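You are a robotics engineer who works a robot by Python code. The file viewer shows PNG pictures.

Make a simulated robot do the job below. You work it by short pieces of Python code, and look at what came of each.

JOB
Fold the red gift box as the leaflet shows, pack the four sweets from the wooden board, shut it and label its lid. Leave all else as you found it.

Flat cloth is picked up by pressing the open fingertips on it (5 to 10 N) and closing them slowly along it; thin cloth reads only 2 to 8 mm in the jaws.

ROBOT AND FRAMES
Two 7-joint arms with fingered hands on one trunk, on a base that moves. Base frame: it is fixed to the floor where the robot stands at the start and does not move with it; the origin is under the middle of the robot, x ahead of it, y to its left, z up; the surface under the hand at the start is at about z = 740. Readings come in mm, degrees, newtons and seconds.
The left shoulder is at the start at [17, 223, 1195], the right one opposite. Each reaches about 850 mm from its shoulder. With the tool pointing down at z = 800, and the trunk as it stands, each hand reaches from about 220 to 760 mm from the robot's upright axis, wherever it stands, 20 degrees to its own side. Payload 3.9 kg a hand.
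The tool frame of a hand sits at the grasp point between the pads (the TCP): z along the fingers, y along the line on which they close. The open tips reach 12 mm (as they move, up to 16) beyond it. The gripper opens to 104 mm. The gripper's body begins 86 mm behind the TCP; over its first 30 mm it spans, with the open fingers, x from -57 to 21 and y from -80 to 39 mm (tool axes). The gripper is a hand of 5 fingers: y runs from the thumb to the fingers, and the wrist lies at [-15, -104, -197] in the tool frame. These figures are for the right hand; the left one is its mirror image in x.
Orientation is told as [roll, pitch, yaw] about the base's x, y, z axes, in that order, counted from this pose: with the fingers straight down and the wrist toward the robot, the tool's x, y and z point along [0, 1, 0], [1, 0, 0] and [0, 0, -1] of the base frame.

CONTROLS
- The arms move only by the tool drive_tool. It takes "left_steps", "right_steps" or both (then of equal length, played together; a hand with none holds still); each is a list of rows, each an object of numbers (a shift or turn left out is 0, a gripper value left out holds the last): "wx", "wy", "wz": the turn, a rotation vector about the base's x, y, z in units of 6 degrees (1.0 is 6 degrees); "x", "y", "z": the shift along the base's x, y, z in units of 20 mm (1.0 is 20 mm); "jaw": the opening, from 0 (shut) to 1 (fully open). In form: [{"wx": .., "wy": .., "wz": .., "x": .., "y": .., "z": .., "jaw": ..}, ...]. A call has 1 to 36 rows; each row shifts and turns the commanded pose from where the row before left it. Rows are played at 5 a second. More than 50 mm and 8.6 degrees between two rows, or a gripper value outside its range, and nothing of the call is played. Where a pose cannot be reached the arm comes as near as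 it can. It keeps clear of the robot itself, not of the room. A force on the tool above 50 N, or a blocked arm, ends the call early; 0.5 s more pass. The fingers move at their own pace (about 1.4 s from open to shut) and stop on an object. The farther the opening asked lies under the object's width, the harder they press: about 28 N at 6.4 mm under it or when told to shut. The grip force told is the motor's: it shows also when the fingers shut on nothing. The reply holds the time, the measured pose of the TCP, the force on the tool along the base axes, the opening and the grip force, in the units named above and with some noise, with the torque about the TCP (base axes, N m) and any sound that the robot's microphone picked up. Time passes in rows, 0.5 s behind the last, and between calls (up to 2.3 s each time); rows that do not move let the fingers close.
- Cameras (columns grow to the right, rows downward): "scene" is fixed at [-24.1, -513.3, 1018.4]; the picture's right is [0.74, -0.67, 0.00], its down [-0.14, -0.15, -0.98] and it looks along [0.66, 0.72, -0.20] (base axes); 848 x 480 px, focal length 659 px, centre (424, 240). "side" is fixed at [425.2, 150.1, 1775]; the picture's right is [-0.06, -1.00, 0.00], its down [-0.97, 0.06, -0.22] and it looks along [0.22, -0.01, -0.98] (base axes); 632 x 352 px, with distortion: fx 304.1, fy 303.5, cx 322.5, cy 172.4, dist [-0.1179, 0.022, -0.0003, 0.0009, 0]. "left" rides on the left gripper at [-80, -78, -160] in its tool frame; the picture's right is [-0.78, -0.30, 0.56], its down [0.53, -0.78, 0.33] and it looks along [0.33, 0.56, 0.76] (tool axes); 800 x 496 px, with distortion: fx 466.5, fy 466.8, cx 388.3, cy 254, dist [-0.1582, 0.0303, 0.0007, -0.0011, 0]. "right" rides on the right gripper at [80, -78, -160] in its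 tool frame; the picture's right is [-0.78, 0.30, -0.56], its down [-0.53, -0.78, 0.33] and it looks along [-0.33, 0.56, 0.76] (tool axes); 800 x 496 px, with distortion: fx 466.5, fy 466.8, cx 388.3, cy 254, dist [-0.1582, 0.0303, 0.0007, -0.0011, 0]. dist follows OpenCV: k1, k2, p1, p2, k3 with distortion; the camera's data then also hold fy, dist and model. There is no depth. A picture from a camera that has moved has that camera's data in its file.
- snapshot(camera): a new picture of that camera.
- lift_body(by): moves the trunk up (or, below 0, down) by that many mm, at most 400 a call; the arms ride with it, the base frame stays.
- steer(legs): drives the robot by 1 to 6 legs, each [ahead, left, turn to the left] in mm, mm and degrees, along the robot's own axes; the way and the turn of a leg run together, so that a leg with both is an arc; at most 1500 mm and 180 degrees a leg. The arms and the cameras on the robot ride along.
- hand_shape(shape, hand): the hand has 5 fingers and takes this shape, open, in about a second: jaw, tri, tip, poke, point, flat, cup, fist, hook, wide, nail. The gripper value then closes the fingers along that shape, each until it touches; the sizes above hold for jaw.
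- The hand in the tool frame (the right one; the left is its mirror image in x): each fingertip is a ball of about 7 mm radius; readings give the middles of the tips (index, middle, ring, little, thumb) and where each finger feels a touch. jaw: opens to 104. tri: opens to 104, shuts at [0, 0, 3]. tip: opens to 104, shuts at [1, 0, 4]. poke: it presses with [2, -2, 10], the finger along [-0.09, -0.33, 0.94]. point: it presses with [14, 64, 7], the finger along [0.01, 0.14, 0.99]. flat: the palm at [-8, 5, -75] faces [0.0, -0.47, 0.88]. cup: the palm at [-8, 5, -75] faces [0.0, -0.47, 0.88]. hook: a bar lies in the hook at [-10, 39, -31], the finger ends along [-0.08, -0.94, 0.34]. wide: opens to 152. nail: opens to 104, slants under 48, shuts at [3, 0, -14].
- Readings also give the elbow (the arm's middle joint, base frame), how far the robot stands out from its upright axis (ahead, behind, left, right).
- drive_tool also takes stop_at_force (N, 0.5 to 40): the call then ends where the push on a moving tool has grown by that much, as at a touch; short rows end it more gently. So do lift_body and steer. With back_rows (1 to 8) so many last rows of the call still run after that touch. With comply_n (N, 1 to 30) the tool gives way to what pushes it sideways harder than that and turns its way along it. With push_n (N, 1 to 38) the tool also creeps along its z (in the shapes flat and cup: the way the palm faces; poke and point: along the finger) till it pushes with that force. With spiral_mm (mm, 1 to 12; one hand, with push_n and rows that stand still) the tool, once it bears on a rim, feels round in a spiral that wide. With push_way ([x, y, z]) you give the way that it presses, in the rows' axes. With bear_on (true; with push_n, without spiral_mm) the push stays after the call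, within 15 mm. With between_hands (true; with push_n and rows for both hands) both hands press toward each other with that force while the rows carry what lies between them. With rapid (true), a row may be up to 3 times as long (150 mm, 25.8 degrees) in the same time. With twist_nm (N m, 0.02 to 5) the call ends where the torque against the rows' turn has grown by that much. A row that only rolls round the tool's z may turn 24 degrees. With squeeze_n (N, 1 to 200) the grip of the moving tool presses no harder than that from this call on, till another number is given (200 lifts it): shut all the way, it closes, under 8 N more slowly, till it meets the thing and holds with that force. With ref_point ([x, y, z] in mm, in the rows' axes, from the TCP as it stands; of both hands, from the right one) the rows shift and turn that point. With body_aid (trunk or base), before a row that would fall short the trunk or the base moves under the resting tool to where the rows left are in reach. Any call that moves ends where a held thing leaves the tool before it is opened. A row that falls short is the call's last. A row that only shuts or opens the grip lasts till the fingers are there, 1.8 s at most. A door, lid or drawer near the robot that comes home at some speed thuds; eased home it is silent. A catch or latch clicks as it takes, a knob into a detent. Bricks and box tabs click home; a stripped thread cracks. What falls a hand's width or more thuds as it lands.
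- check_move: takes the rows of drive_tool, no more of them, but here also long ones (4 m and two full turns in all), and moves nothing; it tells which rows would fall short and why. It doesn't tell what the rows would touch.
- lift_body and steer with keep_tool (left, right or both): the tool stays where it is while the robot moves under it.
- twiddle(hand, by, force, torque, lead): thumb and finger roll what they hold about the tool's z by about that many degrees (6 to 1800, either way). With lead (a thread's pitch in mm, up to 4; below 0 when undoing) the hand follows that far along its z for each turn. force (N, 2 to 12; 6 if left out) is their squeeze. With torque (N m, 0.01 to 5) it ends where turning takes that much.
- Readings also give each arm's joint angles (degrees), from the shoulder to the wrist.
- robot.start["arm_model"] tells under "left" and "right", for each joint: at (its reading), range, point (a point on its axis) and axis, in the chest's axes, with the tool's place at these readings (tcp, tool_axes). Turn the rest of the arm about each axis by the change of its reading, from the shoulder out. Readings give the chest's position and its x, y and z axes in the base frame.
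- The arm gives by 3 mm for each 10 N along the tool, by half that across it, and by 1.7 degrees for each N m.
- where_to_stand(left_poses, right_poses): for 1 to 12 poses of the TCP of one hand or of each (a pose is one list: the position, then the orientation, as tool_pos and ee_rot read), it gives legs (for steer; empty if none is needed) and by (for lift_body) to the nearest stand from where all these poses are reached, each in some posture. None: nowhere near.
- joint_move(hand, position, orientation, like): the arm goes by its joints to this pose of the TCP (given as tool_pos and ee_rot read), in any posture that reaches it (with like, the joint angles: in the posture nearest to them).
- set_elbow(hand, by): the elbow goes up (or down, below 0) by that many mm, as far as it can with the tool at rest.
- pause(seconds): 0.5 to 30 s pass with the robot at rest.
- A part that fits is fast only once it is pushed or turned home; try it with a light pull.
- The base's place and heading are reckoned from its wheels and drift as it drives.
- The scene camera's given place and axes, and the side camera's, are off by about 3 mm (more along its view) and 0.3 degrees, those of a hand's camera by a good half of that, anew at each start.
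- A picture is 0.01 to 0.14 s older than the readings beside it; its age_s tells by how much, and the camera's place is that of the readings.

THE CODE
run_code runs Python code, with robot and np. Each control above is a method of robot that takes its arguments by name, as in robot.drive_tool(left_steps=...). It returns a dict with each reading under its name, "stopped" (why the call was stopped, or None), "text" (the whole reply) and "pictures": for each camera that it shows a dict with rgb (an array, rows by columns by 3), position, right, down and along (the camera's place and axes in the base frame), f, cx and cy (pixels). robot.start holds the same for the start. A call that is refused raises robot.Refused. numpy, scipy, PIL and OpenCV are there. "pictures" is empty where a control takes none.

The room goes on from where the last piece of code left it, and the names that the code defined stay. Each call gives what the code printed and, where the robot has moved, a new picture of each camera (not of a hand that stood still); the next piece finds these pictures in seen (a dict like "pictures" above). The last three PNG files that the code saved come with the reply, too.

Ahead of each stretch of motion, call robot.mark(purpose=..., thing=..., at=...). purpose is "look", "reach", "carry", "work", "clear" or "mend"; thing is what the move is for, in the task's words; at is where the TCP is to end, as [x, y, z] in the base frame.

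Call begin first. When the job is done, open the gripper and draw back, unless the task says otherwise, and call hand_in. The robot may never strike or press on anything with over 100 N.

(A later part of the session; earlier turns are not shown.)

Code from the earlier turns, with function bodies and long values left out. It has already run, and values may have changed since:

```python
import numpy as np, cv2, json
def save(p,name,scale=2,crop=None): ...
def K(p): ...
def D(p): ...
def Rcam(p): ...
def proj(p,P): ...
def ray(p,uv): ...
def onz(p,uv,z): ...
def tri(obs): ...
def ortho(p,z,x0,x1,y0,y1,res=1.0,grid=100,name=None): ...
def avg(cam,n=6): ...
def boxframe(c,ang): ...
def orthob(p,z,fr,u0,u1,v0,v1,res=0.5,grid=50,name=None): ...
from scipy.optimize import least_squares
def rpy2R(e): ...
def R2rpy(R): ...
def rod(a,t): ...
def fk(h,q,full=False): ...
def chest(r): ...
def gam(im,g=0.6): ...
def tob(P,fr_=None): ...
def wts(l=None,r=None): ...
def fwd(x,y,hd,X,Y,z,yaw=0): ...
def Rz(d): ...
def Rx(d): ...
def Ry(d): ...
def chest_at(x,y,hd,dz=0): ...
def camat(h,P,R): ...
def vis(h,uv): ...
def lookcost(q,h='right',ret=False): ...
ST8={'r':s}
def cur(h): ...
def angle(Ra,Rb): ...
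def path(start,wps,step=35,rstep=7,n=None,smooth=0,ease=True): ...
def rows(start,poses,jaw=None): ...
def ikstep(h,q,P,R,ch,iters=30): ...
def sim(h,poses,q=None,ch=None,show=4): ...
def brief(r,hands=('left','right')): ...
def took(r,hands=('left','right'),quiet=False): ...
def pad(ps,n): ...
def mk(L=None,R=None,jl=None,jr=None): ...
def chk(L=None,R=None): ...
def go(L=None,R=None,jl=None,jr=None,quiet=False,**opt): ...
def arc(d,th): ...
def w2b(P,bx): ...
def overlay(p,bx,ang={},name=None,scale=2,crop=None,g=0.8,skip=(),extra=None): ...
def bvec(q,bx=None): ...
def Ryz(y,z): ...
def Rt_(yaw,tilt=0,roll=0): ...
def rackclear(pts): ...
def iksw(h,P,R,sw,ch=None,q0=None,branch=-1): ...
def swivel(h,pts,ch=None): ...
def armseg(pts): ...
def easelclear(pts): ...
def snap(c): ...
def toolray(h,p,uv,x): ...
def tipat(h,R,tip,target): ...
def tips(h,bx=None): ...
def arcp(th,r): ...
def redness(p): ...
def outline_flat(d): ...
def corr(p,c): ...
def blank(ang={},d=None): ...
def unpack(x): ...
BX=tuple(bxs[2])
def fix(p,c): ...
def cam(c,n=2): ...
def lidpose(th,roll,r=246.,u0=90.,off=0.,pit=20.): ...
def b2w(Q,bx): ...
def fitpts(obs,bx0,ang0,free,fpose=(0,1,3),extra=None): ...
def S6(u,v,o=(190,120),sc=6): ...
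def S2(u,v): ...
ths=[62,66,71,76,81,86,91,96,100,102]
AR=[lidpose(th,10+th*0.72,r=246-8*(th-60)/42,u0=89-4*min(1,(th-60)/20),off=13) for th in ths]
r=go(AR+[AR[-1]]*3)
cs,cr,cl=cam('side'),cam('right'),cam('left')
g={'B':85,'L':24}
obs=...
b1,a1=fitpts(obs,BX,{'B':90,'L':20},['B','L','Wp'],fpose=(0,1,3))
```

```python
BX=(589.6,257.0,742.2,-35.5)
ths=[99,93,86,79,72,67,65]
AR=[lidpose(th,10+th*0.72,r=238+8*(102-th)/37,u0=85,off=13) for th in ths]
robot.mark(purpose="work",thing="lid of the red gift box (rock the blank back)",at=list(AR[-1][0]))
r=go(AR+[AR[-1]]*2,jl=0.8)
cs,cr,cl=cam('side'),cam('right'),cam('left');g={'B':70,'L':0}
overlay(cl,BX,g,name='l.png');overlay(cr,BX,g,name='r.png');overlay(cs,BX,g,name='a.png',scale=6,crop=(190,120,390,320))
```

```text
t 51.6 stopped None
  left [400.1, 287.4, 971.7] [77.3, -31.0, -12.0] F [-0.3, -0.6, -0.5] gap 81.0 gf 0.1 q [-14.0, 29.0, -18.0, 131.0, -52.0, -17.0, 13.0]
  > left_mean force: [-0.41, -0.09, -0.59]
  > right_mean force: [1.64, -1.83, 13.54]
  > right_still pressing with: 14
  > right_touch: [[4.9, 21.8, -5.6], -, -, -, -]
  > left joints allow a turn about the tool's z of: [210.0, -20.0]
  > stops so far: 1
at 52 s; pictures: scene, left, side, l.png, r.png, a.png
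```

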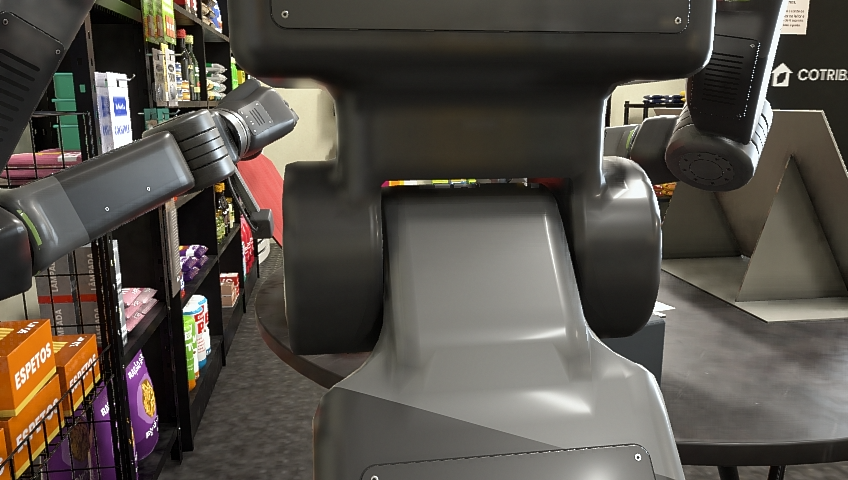

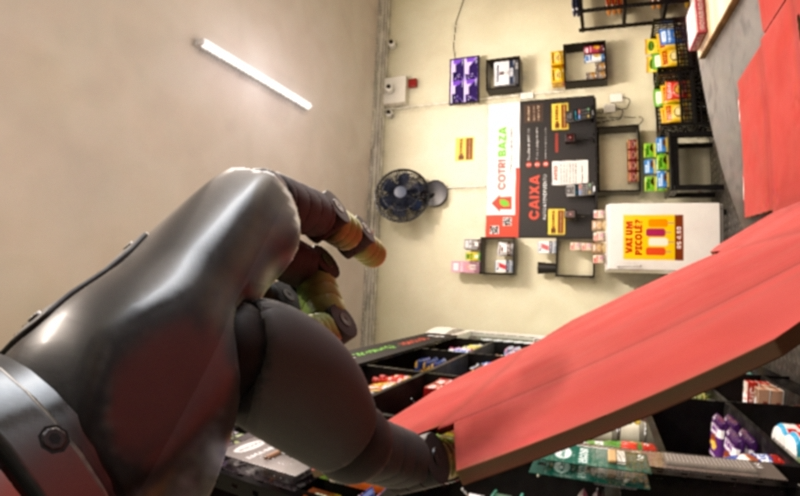

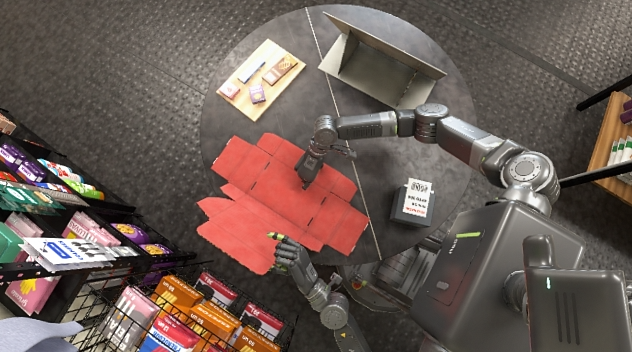

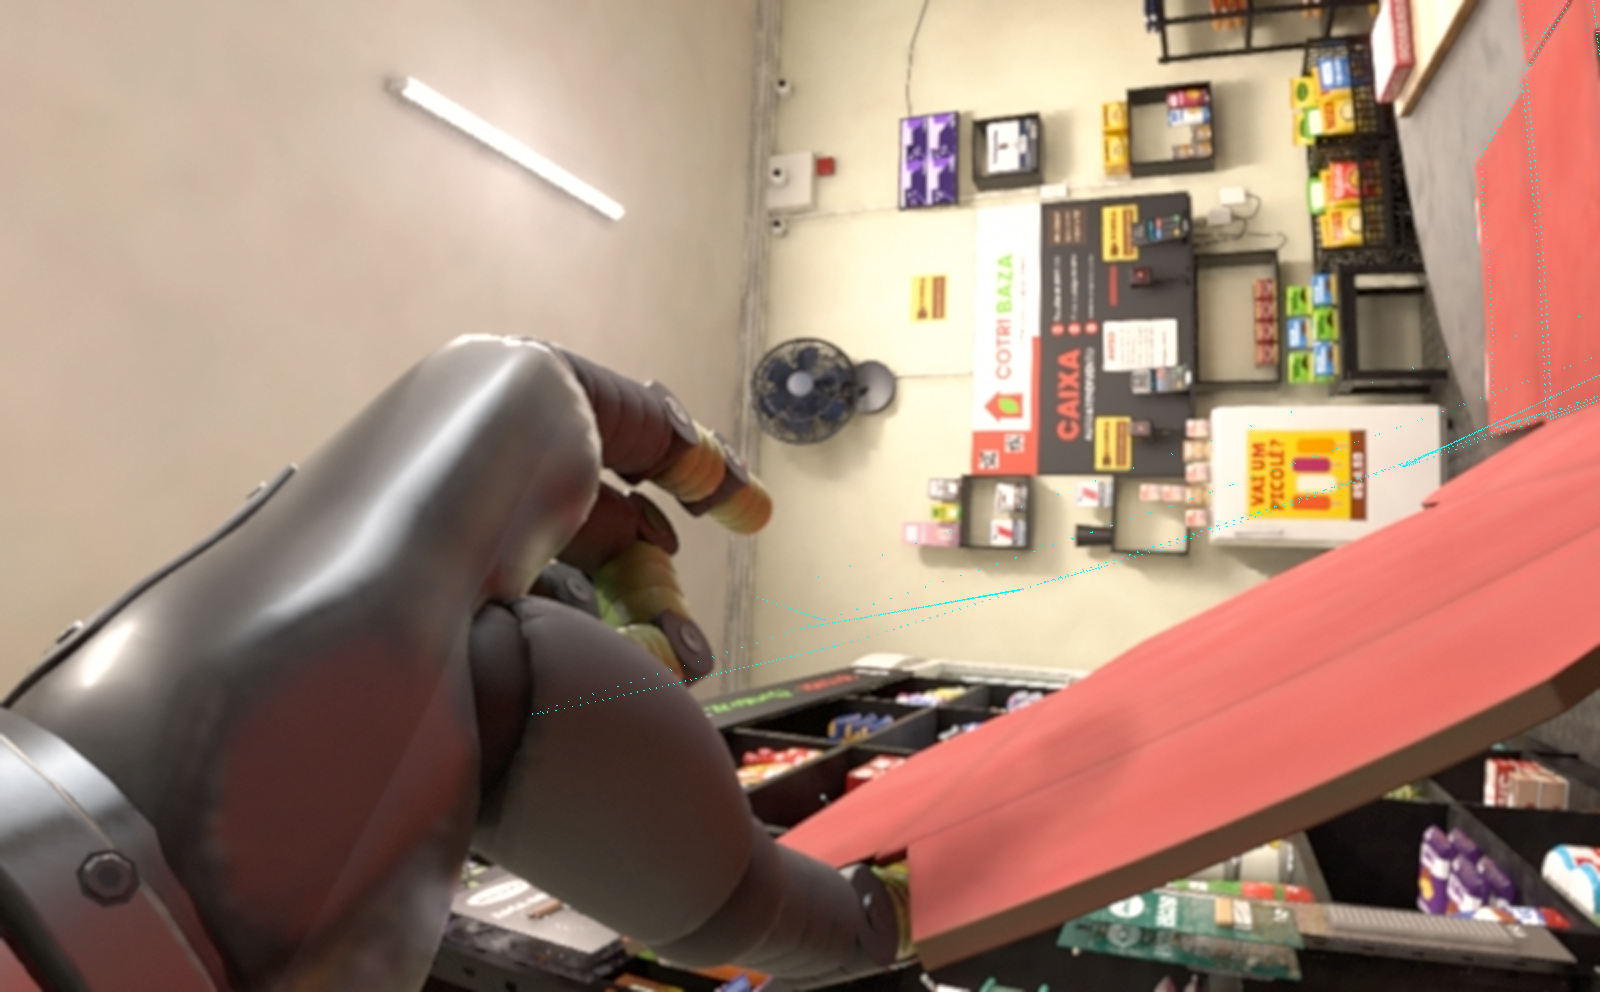

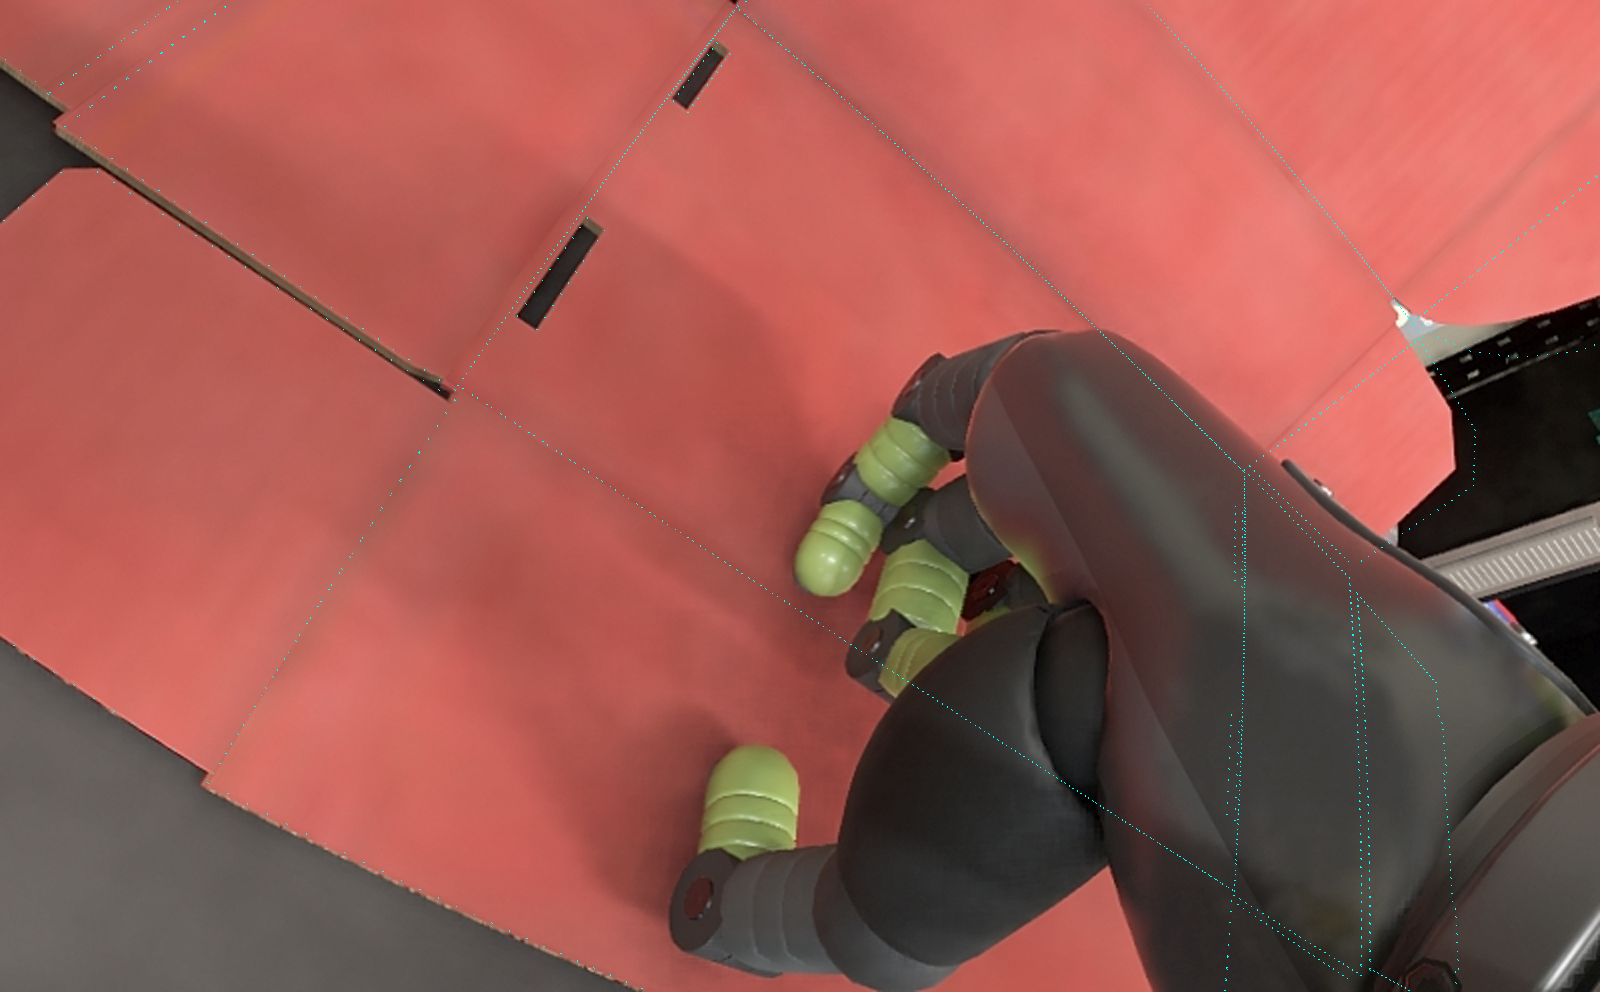

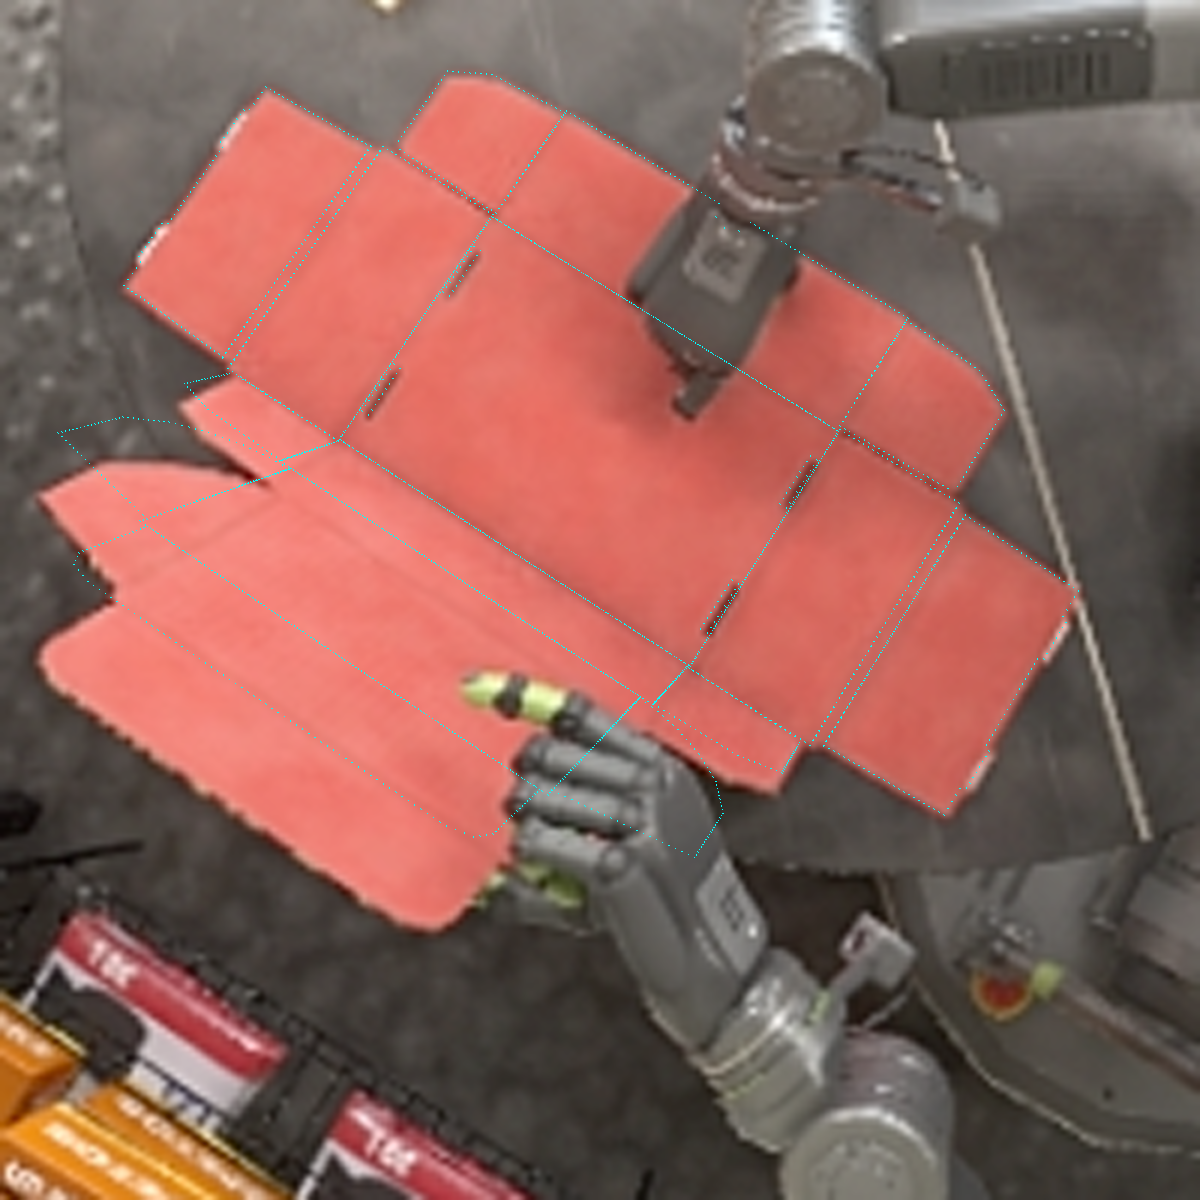

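```python
YV=BX[3]+180
RF=Rt_(YV,24);TH=np.array([1.5,-30.,-14.])
R1=path(cur('right'),[(cur('right')[0]+[0,0,14],cur('right')[1]),(tipat('right',RF,TH,b2w([40,165,26],BX)),RF),(tipat('right',RF,TH,b2w([40,174,12],BX)),RF)],n=7,smooth=1)
LA=[lidpose(th,10+th*0.72,r=246,u0=85,off=o_) for th,o_ in [(64.5,12),(63.5,10),(62.5,7),(61.5,4),(60.5,1),(60,-2),(59,-5),(58,-9),(55,-12),(52,-13),(49,-13),(46.5,-13),(45,-13)]]
robot.mark(purpose="work",thing="lid of the red gift box (rock the blank back)",at=list(LA[-1][0]))
r=go(LA+[LA[-1]],R1,jl=0.29,jr=0.44);print(r['right_fingertips'],tips('right'))
cs,cr,cl=cam('side'),cam('right'),cam('left');g={'B':55,'L':0}
bt=tuple(b2w([0,-1,12.3],BX))+(BX[3],9,0)
overlay(cl,bt,g,name='l.png');overlay(cr,bt,g,name='r.png');overlay(cs,bt,g,name='a.png',scale=6,crop=(190,120,390,320))
```

```text
t 55.2 stopped None
  left [328.7, 339.3, 905.9] [69.4, -43.6, -6.9] F [0.5, -0.1, 0.0] gap 31.9 gf 0.1 q [-21.0, 12.0, 8.0, 115.0, -47.0, 18.0, 19.0]
  right [680.9, 142.3, 748.6] [-0.2, -23.2, 144.6] F [-2.3, 0.3, 5.7] gap 47.2 gf 0.1 q [35.0, 29.0, -39.0, 63.0, 104.0, -69.0, -91.0]
  > right_touch: [-, -, -, -, [-2.4, -54.2, -14.4]]
  > left joints allow a turn about the tool's z of: [220.0, -30.0]
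  > right joints allow a turn about the tool's z of: [50.0, -100.0]
  > stops so far: 1
[[1.2, 29.4, -13.8], [-10.3, -4.4, -47.1], [-25.2, -7.2, -56.0], [-35.7, -9.5, -61.7], [1.2, -31.2, -14.2]] [[ 41.6 119.3  30.7]
 [ 30.2 163.5  48. ]
 [ 15.3 169.6  55.1]
 [  4.8 174.   59.5]
 [ 41.6 175.2   7.2]]
at 55 s; pictures: scene, right, left, side, l.png, r.png, a.png
```

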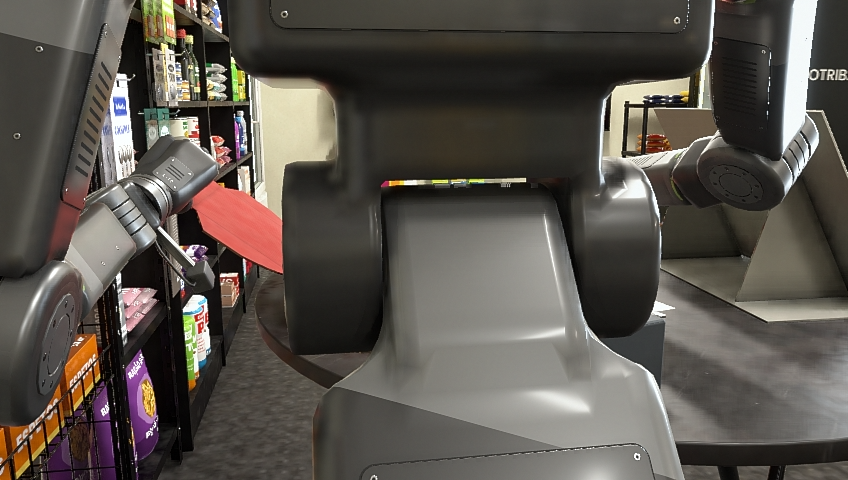

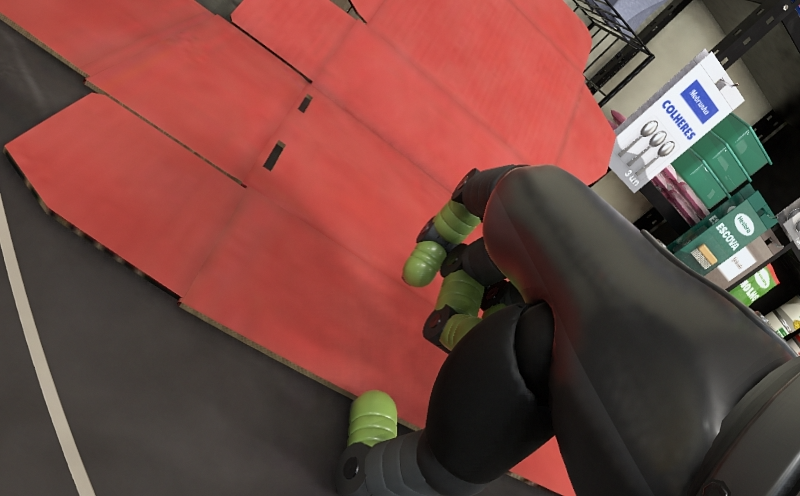

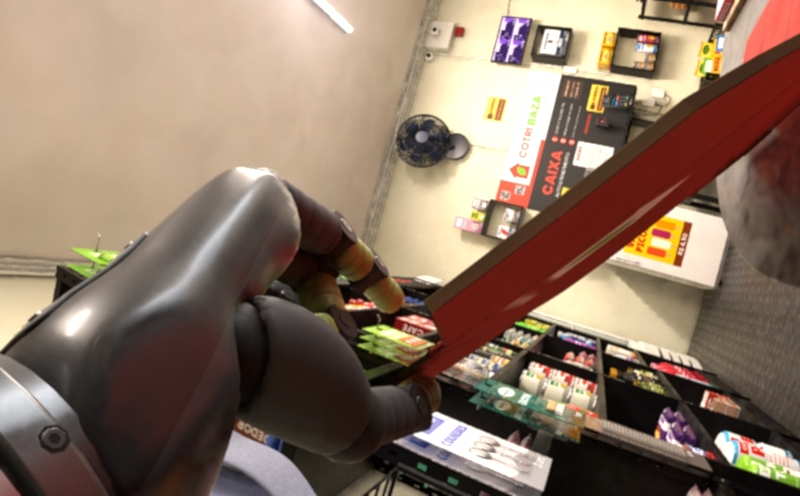

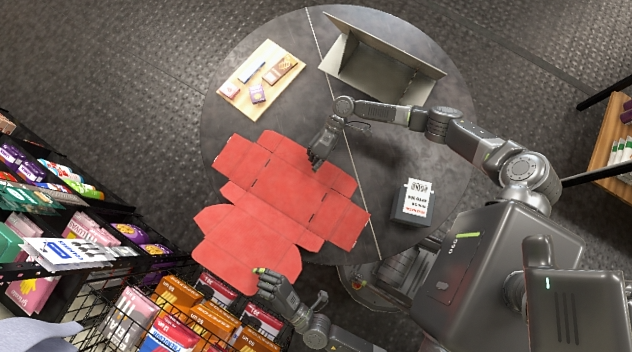

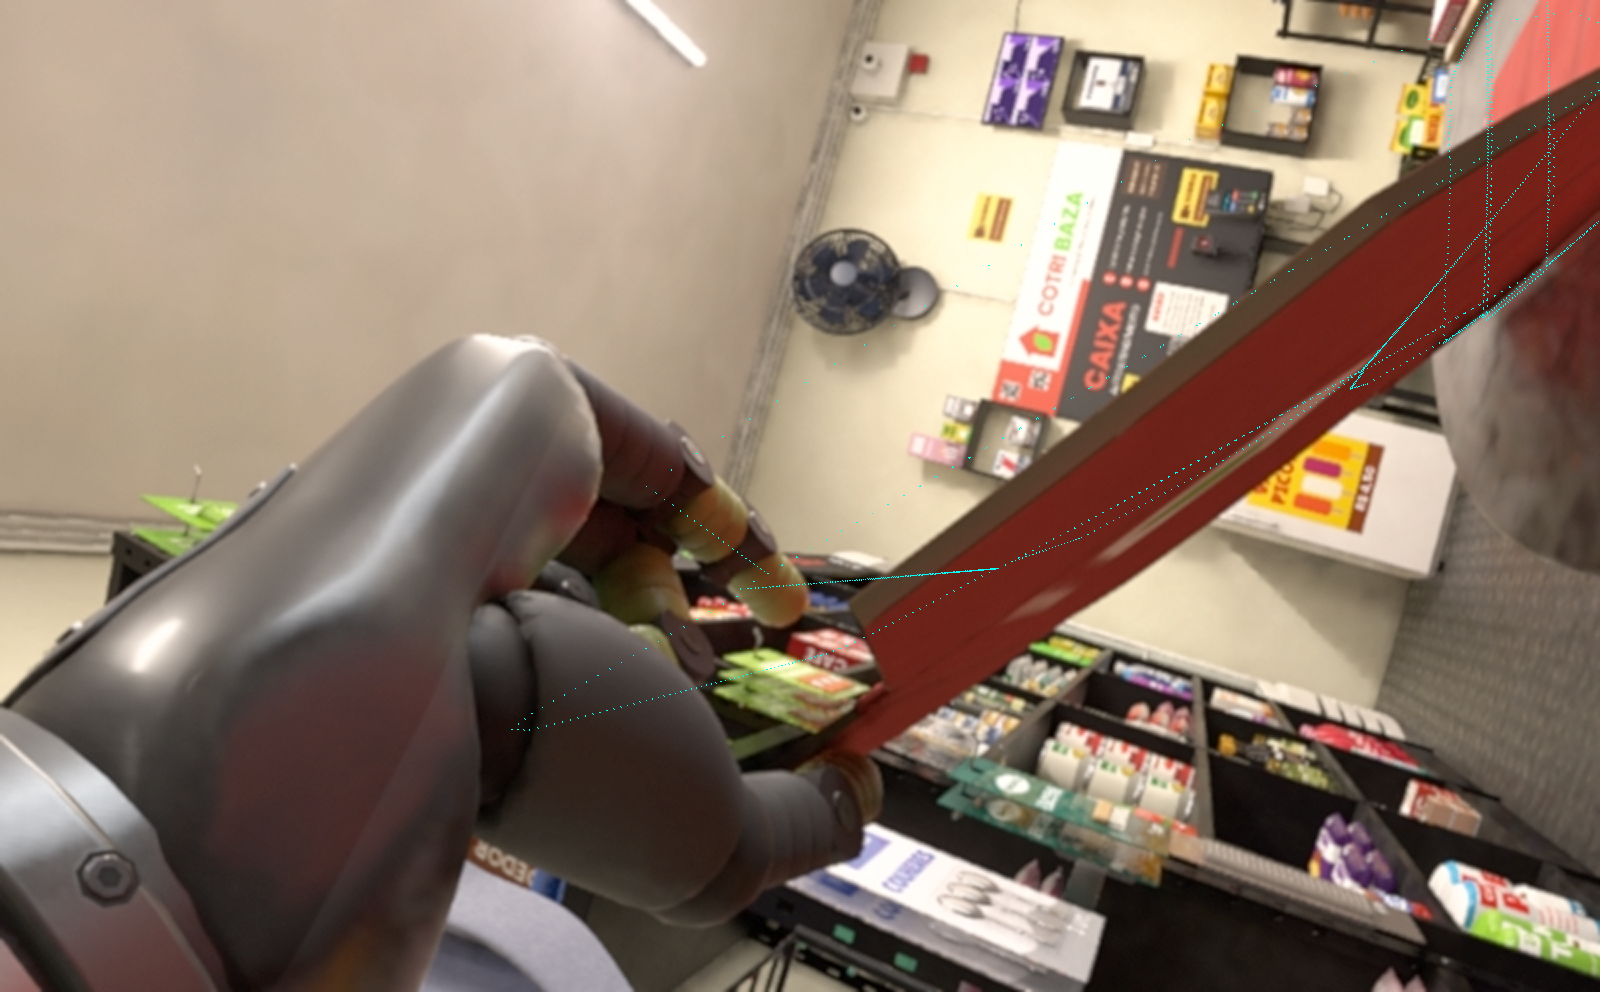

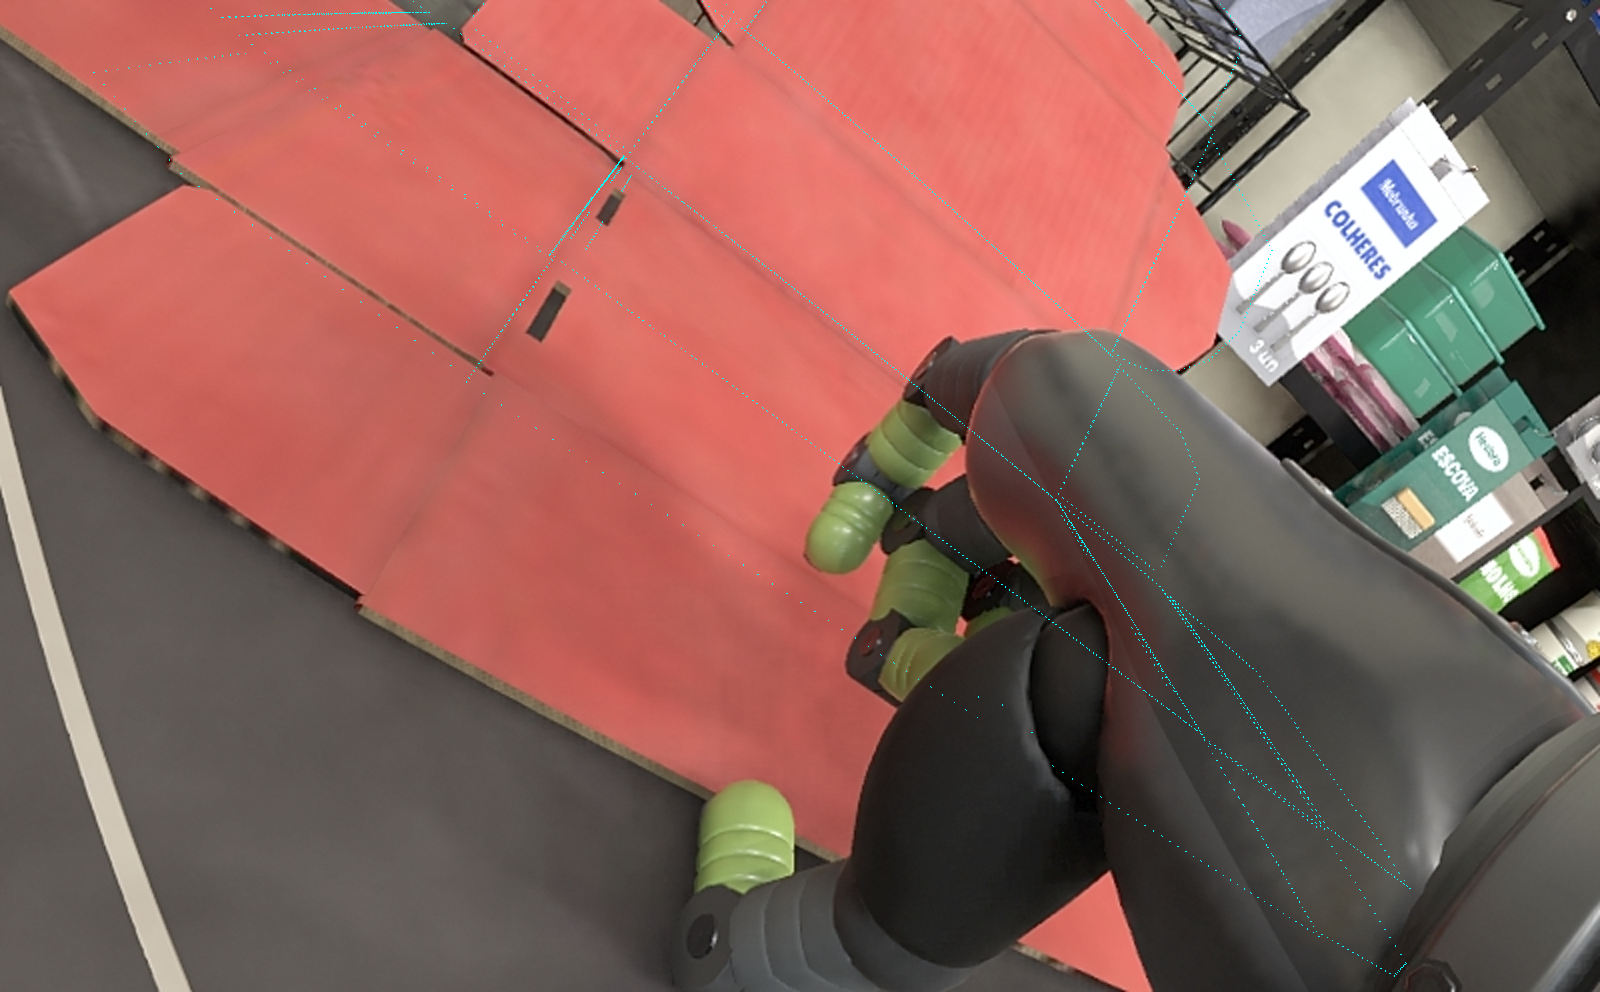

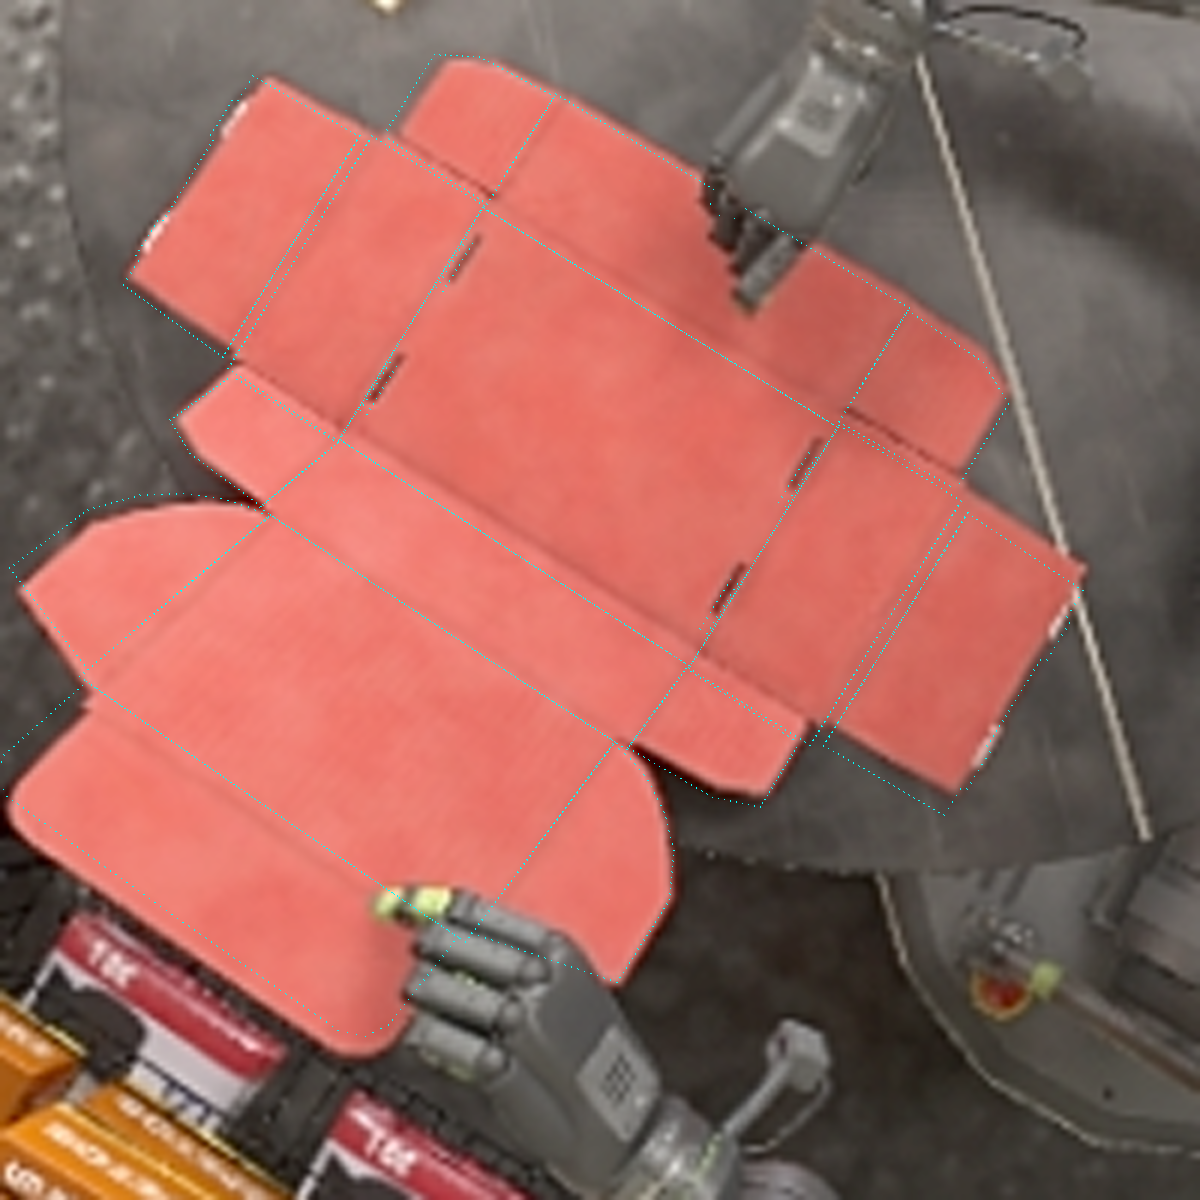

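```python
obs=[(cs,'Wm',2,S6(20,588)),(cs,'Wp',2,S6(619,984)),(cs,'Im',11,S6(130,277)),(cs,'Ip',11,S6(953,794)),(cs,'Ip',2,S6(1086,568)),(cs,'Im',2,S6(268,76)),(cs,'eBm',3,S6(175,418)),(cs,'eBp',3,S6(765,797)),(cs,'L',3,S6(85,703)),
 (cr,'slotp-1',0,S2(610,226)),(cr,'slotp1',3,S2(541,341)),(cr,'F',2,S2(355,603)),(cr,'eFp',3,S2(8,292)),(cr,'L',1,S2(730,42)),
 (cl,'Wp',2,S2(850,603))]
b1,a1=fitpts(obs,BX,{'B':45,'L':0},['B','L'],fpose=(0,1,3))
BX=b1[:4]
print(tips('left'),tips('right'))
r=robot.pause(seconds=1.0);took(r)
```

```text
pose [601.  253.3 742.2 -35.    0.    0. ] {'B': 47.4, 'L': -15.6} res [1.  1.1 1.2 0.8 0.7 0.8 2.9 2.9 1.  1.8 1.6 1.5 3.  9.5 1.8]
[[  73.2 -258.9  179.2]
 [ 131.2 -270.7  179.1]
 [ 139.5 -281.8  188.8]
 [ 145.7 -290.4  198.5]
 [  90.5 -287.8  147.7]] [[ 46.3 107.5  30.7]
 [ 35.2 151.8  48. ]
 [ 20.4 158.   55.1]
 [  9.9 162.4  59.5]
 [ 46.7 163.3   7.2]]
t 56.2 stopped None
  left [328.8, 339.4, 905.9] [69.4, -43.6, -6.9] F [-0.1, 0.3, 0.1] gap 31.9 gf 0.1 q [-21.0, 12.0, 8.0, 115.0, -47.0, 18.0, 19.0]
  right [681.5, 143.4, 749.1] [-0.2, -23.1, 144.6] F [-1.3, 0.5, 5.2] gap 46.1 gf 0.1 q [35.0, 29.0, -39.0, 63.0, 104.0, -69.0, -91.0]
  > left_mean force: [-0.1, 0.12, -0.06]
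  > right_mean force: [-1.84, 0.94, 5.67]
  > right_touch: [-, -, -, -, [-0.3, -55.6, -14.5]]
  > stops so far: 1
at 56 s; pictures: scene, side
```

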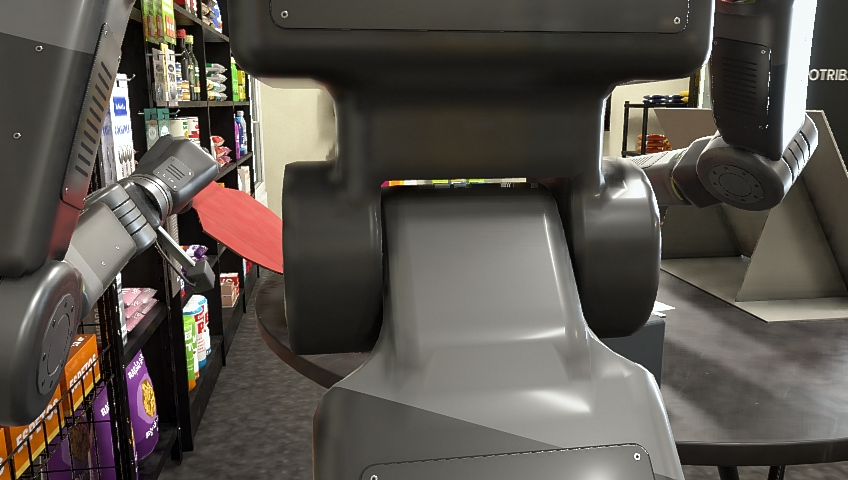

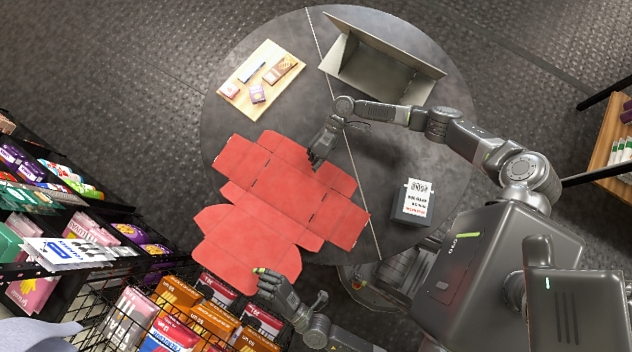

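```python
cs,cr,cl,cn=cam('side'),cam('right'),cam('left'),cam('scene')
overlay(cn,BX,a1,name='a.png',scale=7,crop=(140,150,300,290));overlay(cl,BX,a1,name='l.png');overlay(cr,BX,a1,name='r.png')
```

```text
at 56 s; pictures: a.png, l.png, r.png
```

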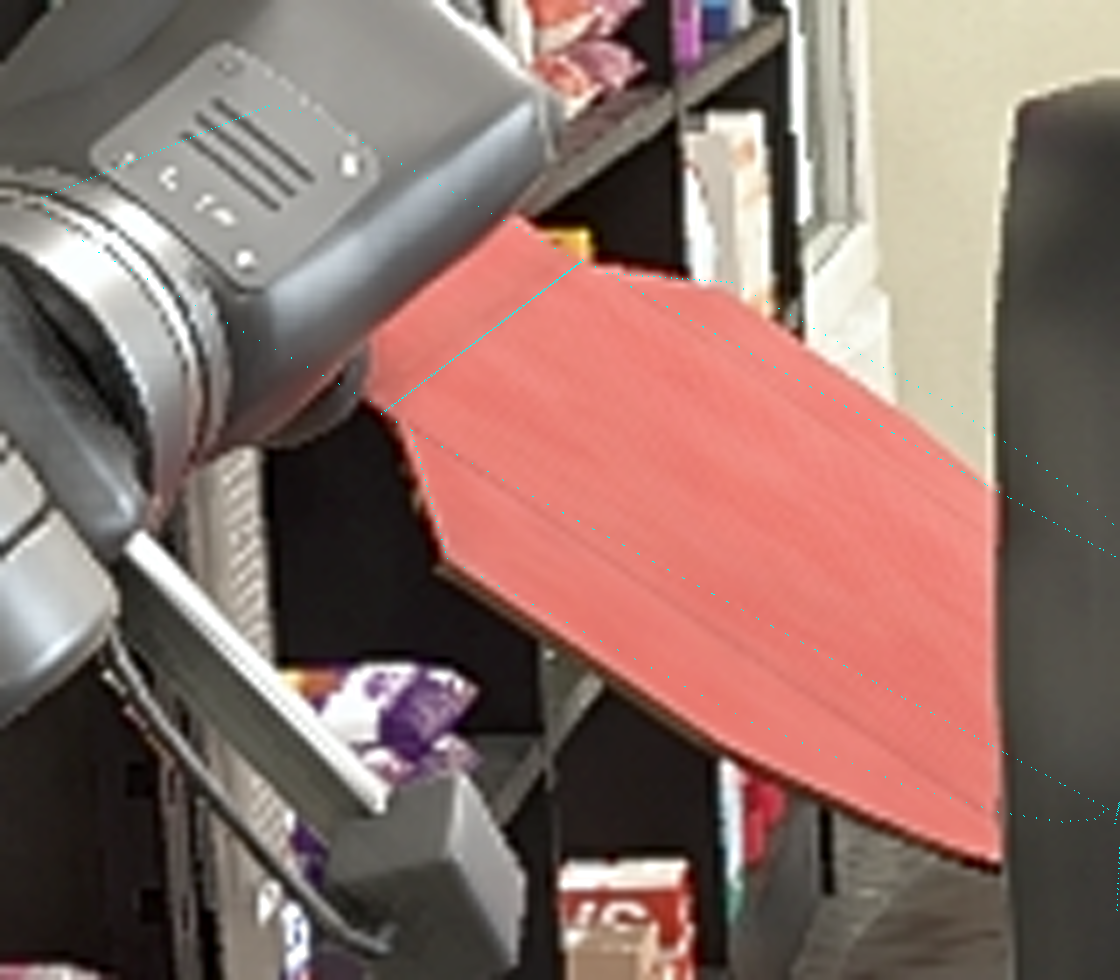

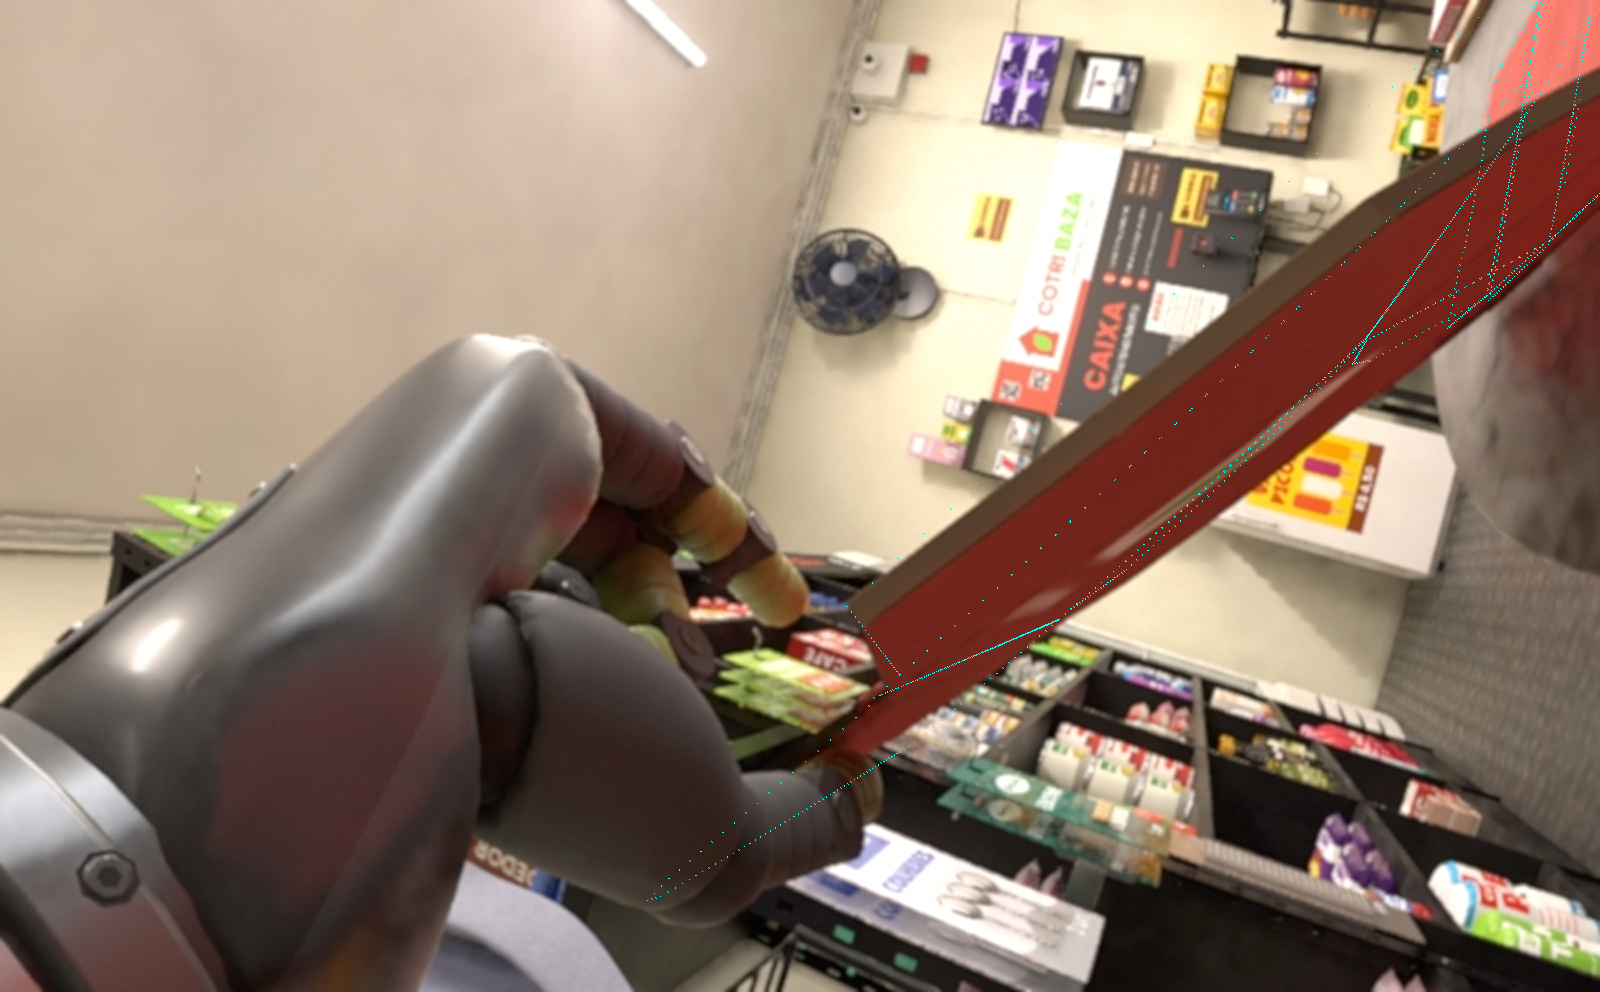

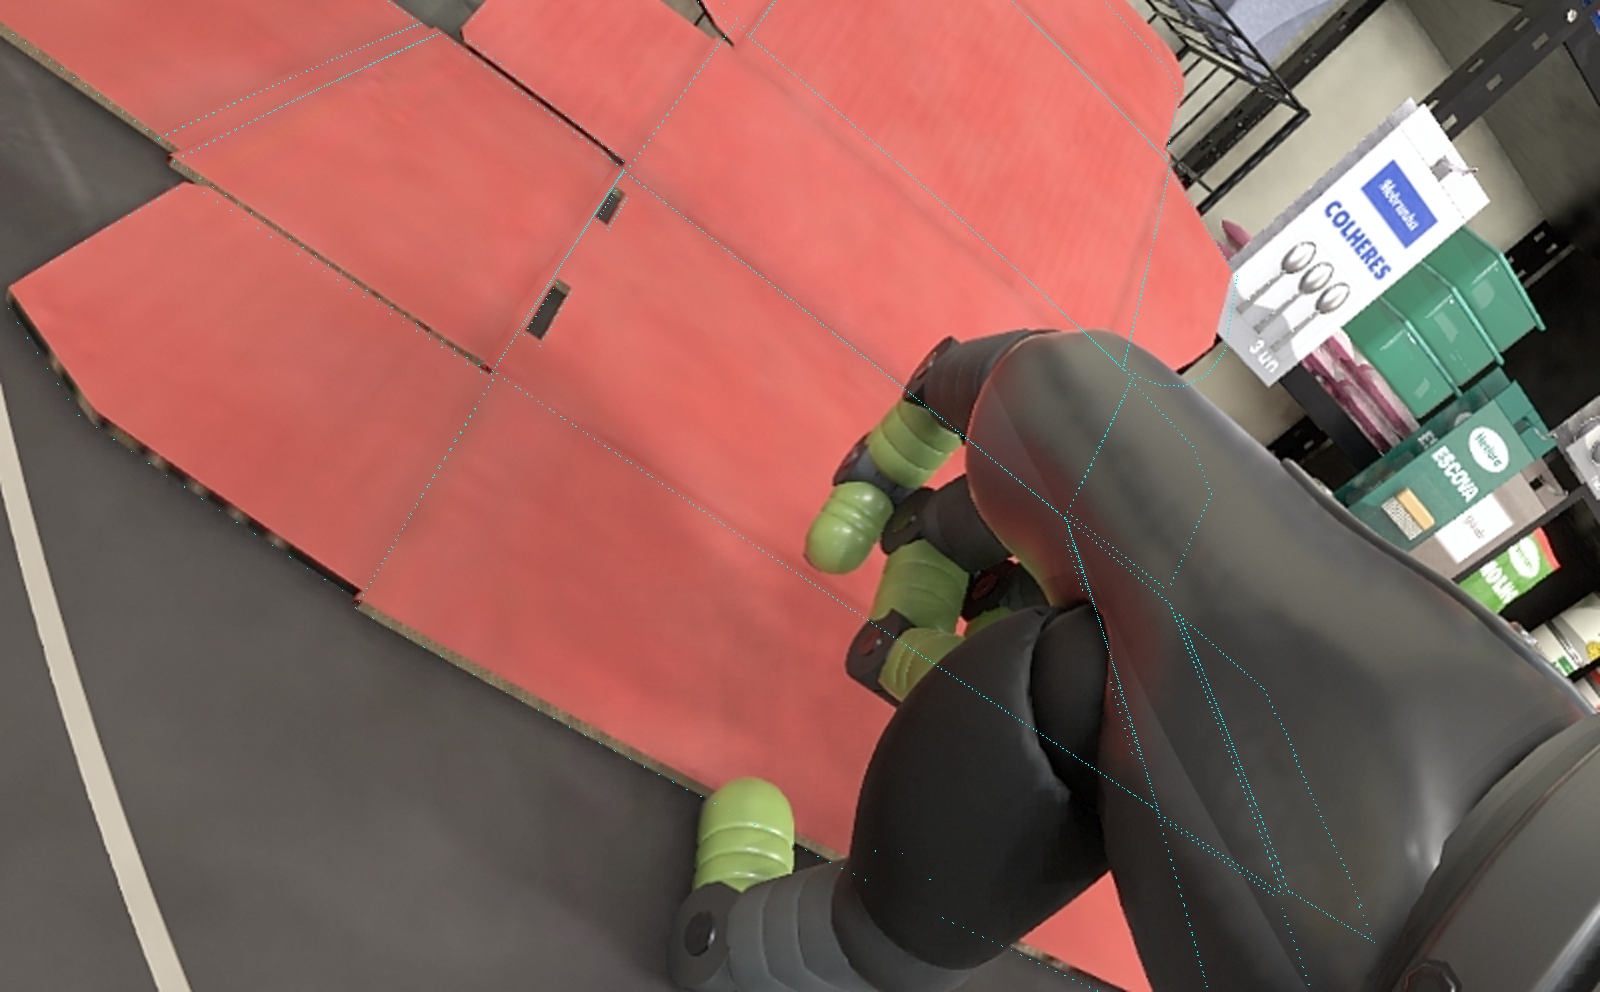

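```python
def cmd(h):
    """estimate of the commanded pose: measured, less the give under the present force"""
    P,R=cur(h);r=ST8['r'];F=np.array(r.get(h+'_mean force',r[h+'_wrist_force']),float)
    if np.linalg.norm(F)<2: return P,R
    f=R.T@F;return P-R@(f*np.array([0.15,0.15,0.3])),R
def mk(L=None,R=None,jl=None,jr=None):
    kw={};n=max(len(L or []),len(R or []))
    def pj(j): return (list(j)+[j[-1]]*(n-len(j))) if (j is not None and np.ndim(j)) else j
    if L: kw['left_steps']=rows(cmd('left'),pad(L,n),pj(jl))
    if R: kw['right_steps']=rows(cmd('right'),pad(R,n),pj(jr))
    return kw
YV=BX[3]+180
RF=Rt_(YV,23);TH=np.array([1.2,-30.5,-14.])
R1=path(cur('right'),[(tipat('right',RF,TH,b2w([42,172,11],BX)),RF)],n=2)
LA=[lidpose(th,10+th*0.72,r=r_,u0=84,off=o_) for th,o_,r_ in [(41,-8,251),(39.5,-11,249),(37,-13,247),(34,-13,246),(31,-13,246),(28,-13,246),(26,-13,246),(25,-13,246)]]
robot.mark(purpose="work",thing="lid of the red gift box (rock the blank back)",at=list(LA[-1][0]))
r=go(LA+[LA[-1]],R1);print(tips('right'),tips('left'))
cs,cr,cl=cam('side'),cam('right'),cam('left');g={'B':35,'L':0}
bt=tuple(b2w([0,-1,12.3],BX))+(BX[3],9,0)
overlay(cr,bt,g,name='r.png')
```

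```text
t 58.6 stopped None
  left [301.7, 361.4, 832.0] [57.0, -56.1, 2.8] F [0.3, -0.2, 0.4] gap 31.9 gf 0.1 q [-16.0, 5.0, 17.0, 97.0, -38.0, 35.0, 20.0]
  right [691.4, 139.9, 748.5] [0.4, -23.2, 144.4] F [-0.5, 0.2, -0.8] gap 46.0 gf 0.0 q [35.0, 30.0, -39.0, 61.0, 105.0, -71.0, -91.0]
  > right_touch: [-, -, -, -, [-2.0, -54.8, -13.2]]
  > left joints allow a turn about the tool's z of: [70.0, -20.0]
  > right joints allow a turn about the tool's z of: [50.0, -90.0]
  > stops so far: 1
[[ 42.  117.5  30.6]
 [ 30.7 161.7  47.8]
 [ 15.8 167.9  54.8]
 [  5.3 172.4  59. ]
 [ 42.2 173.3   8.4]] [[  70.6 -298.1  108.3]
 [ 128.6 -309.3  105.1]
 [ 136.9 -322.5  111.7]
 [ 143.2 -333.4  118.8]
 [  87.9 -318.    70.4]]
at 59 s; pictures: scene, right, left, side, r.png
```

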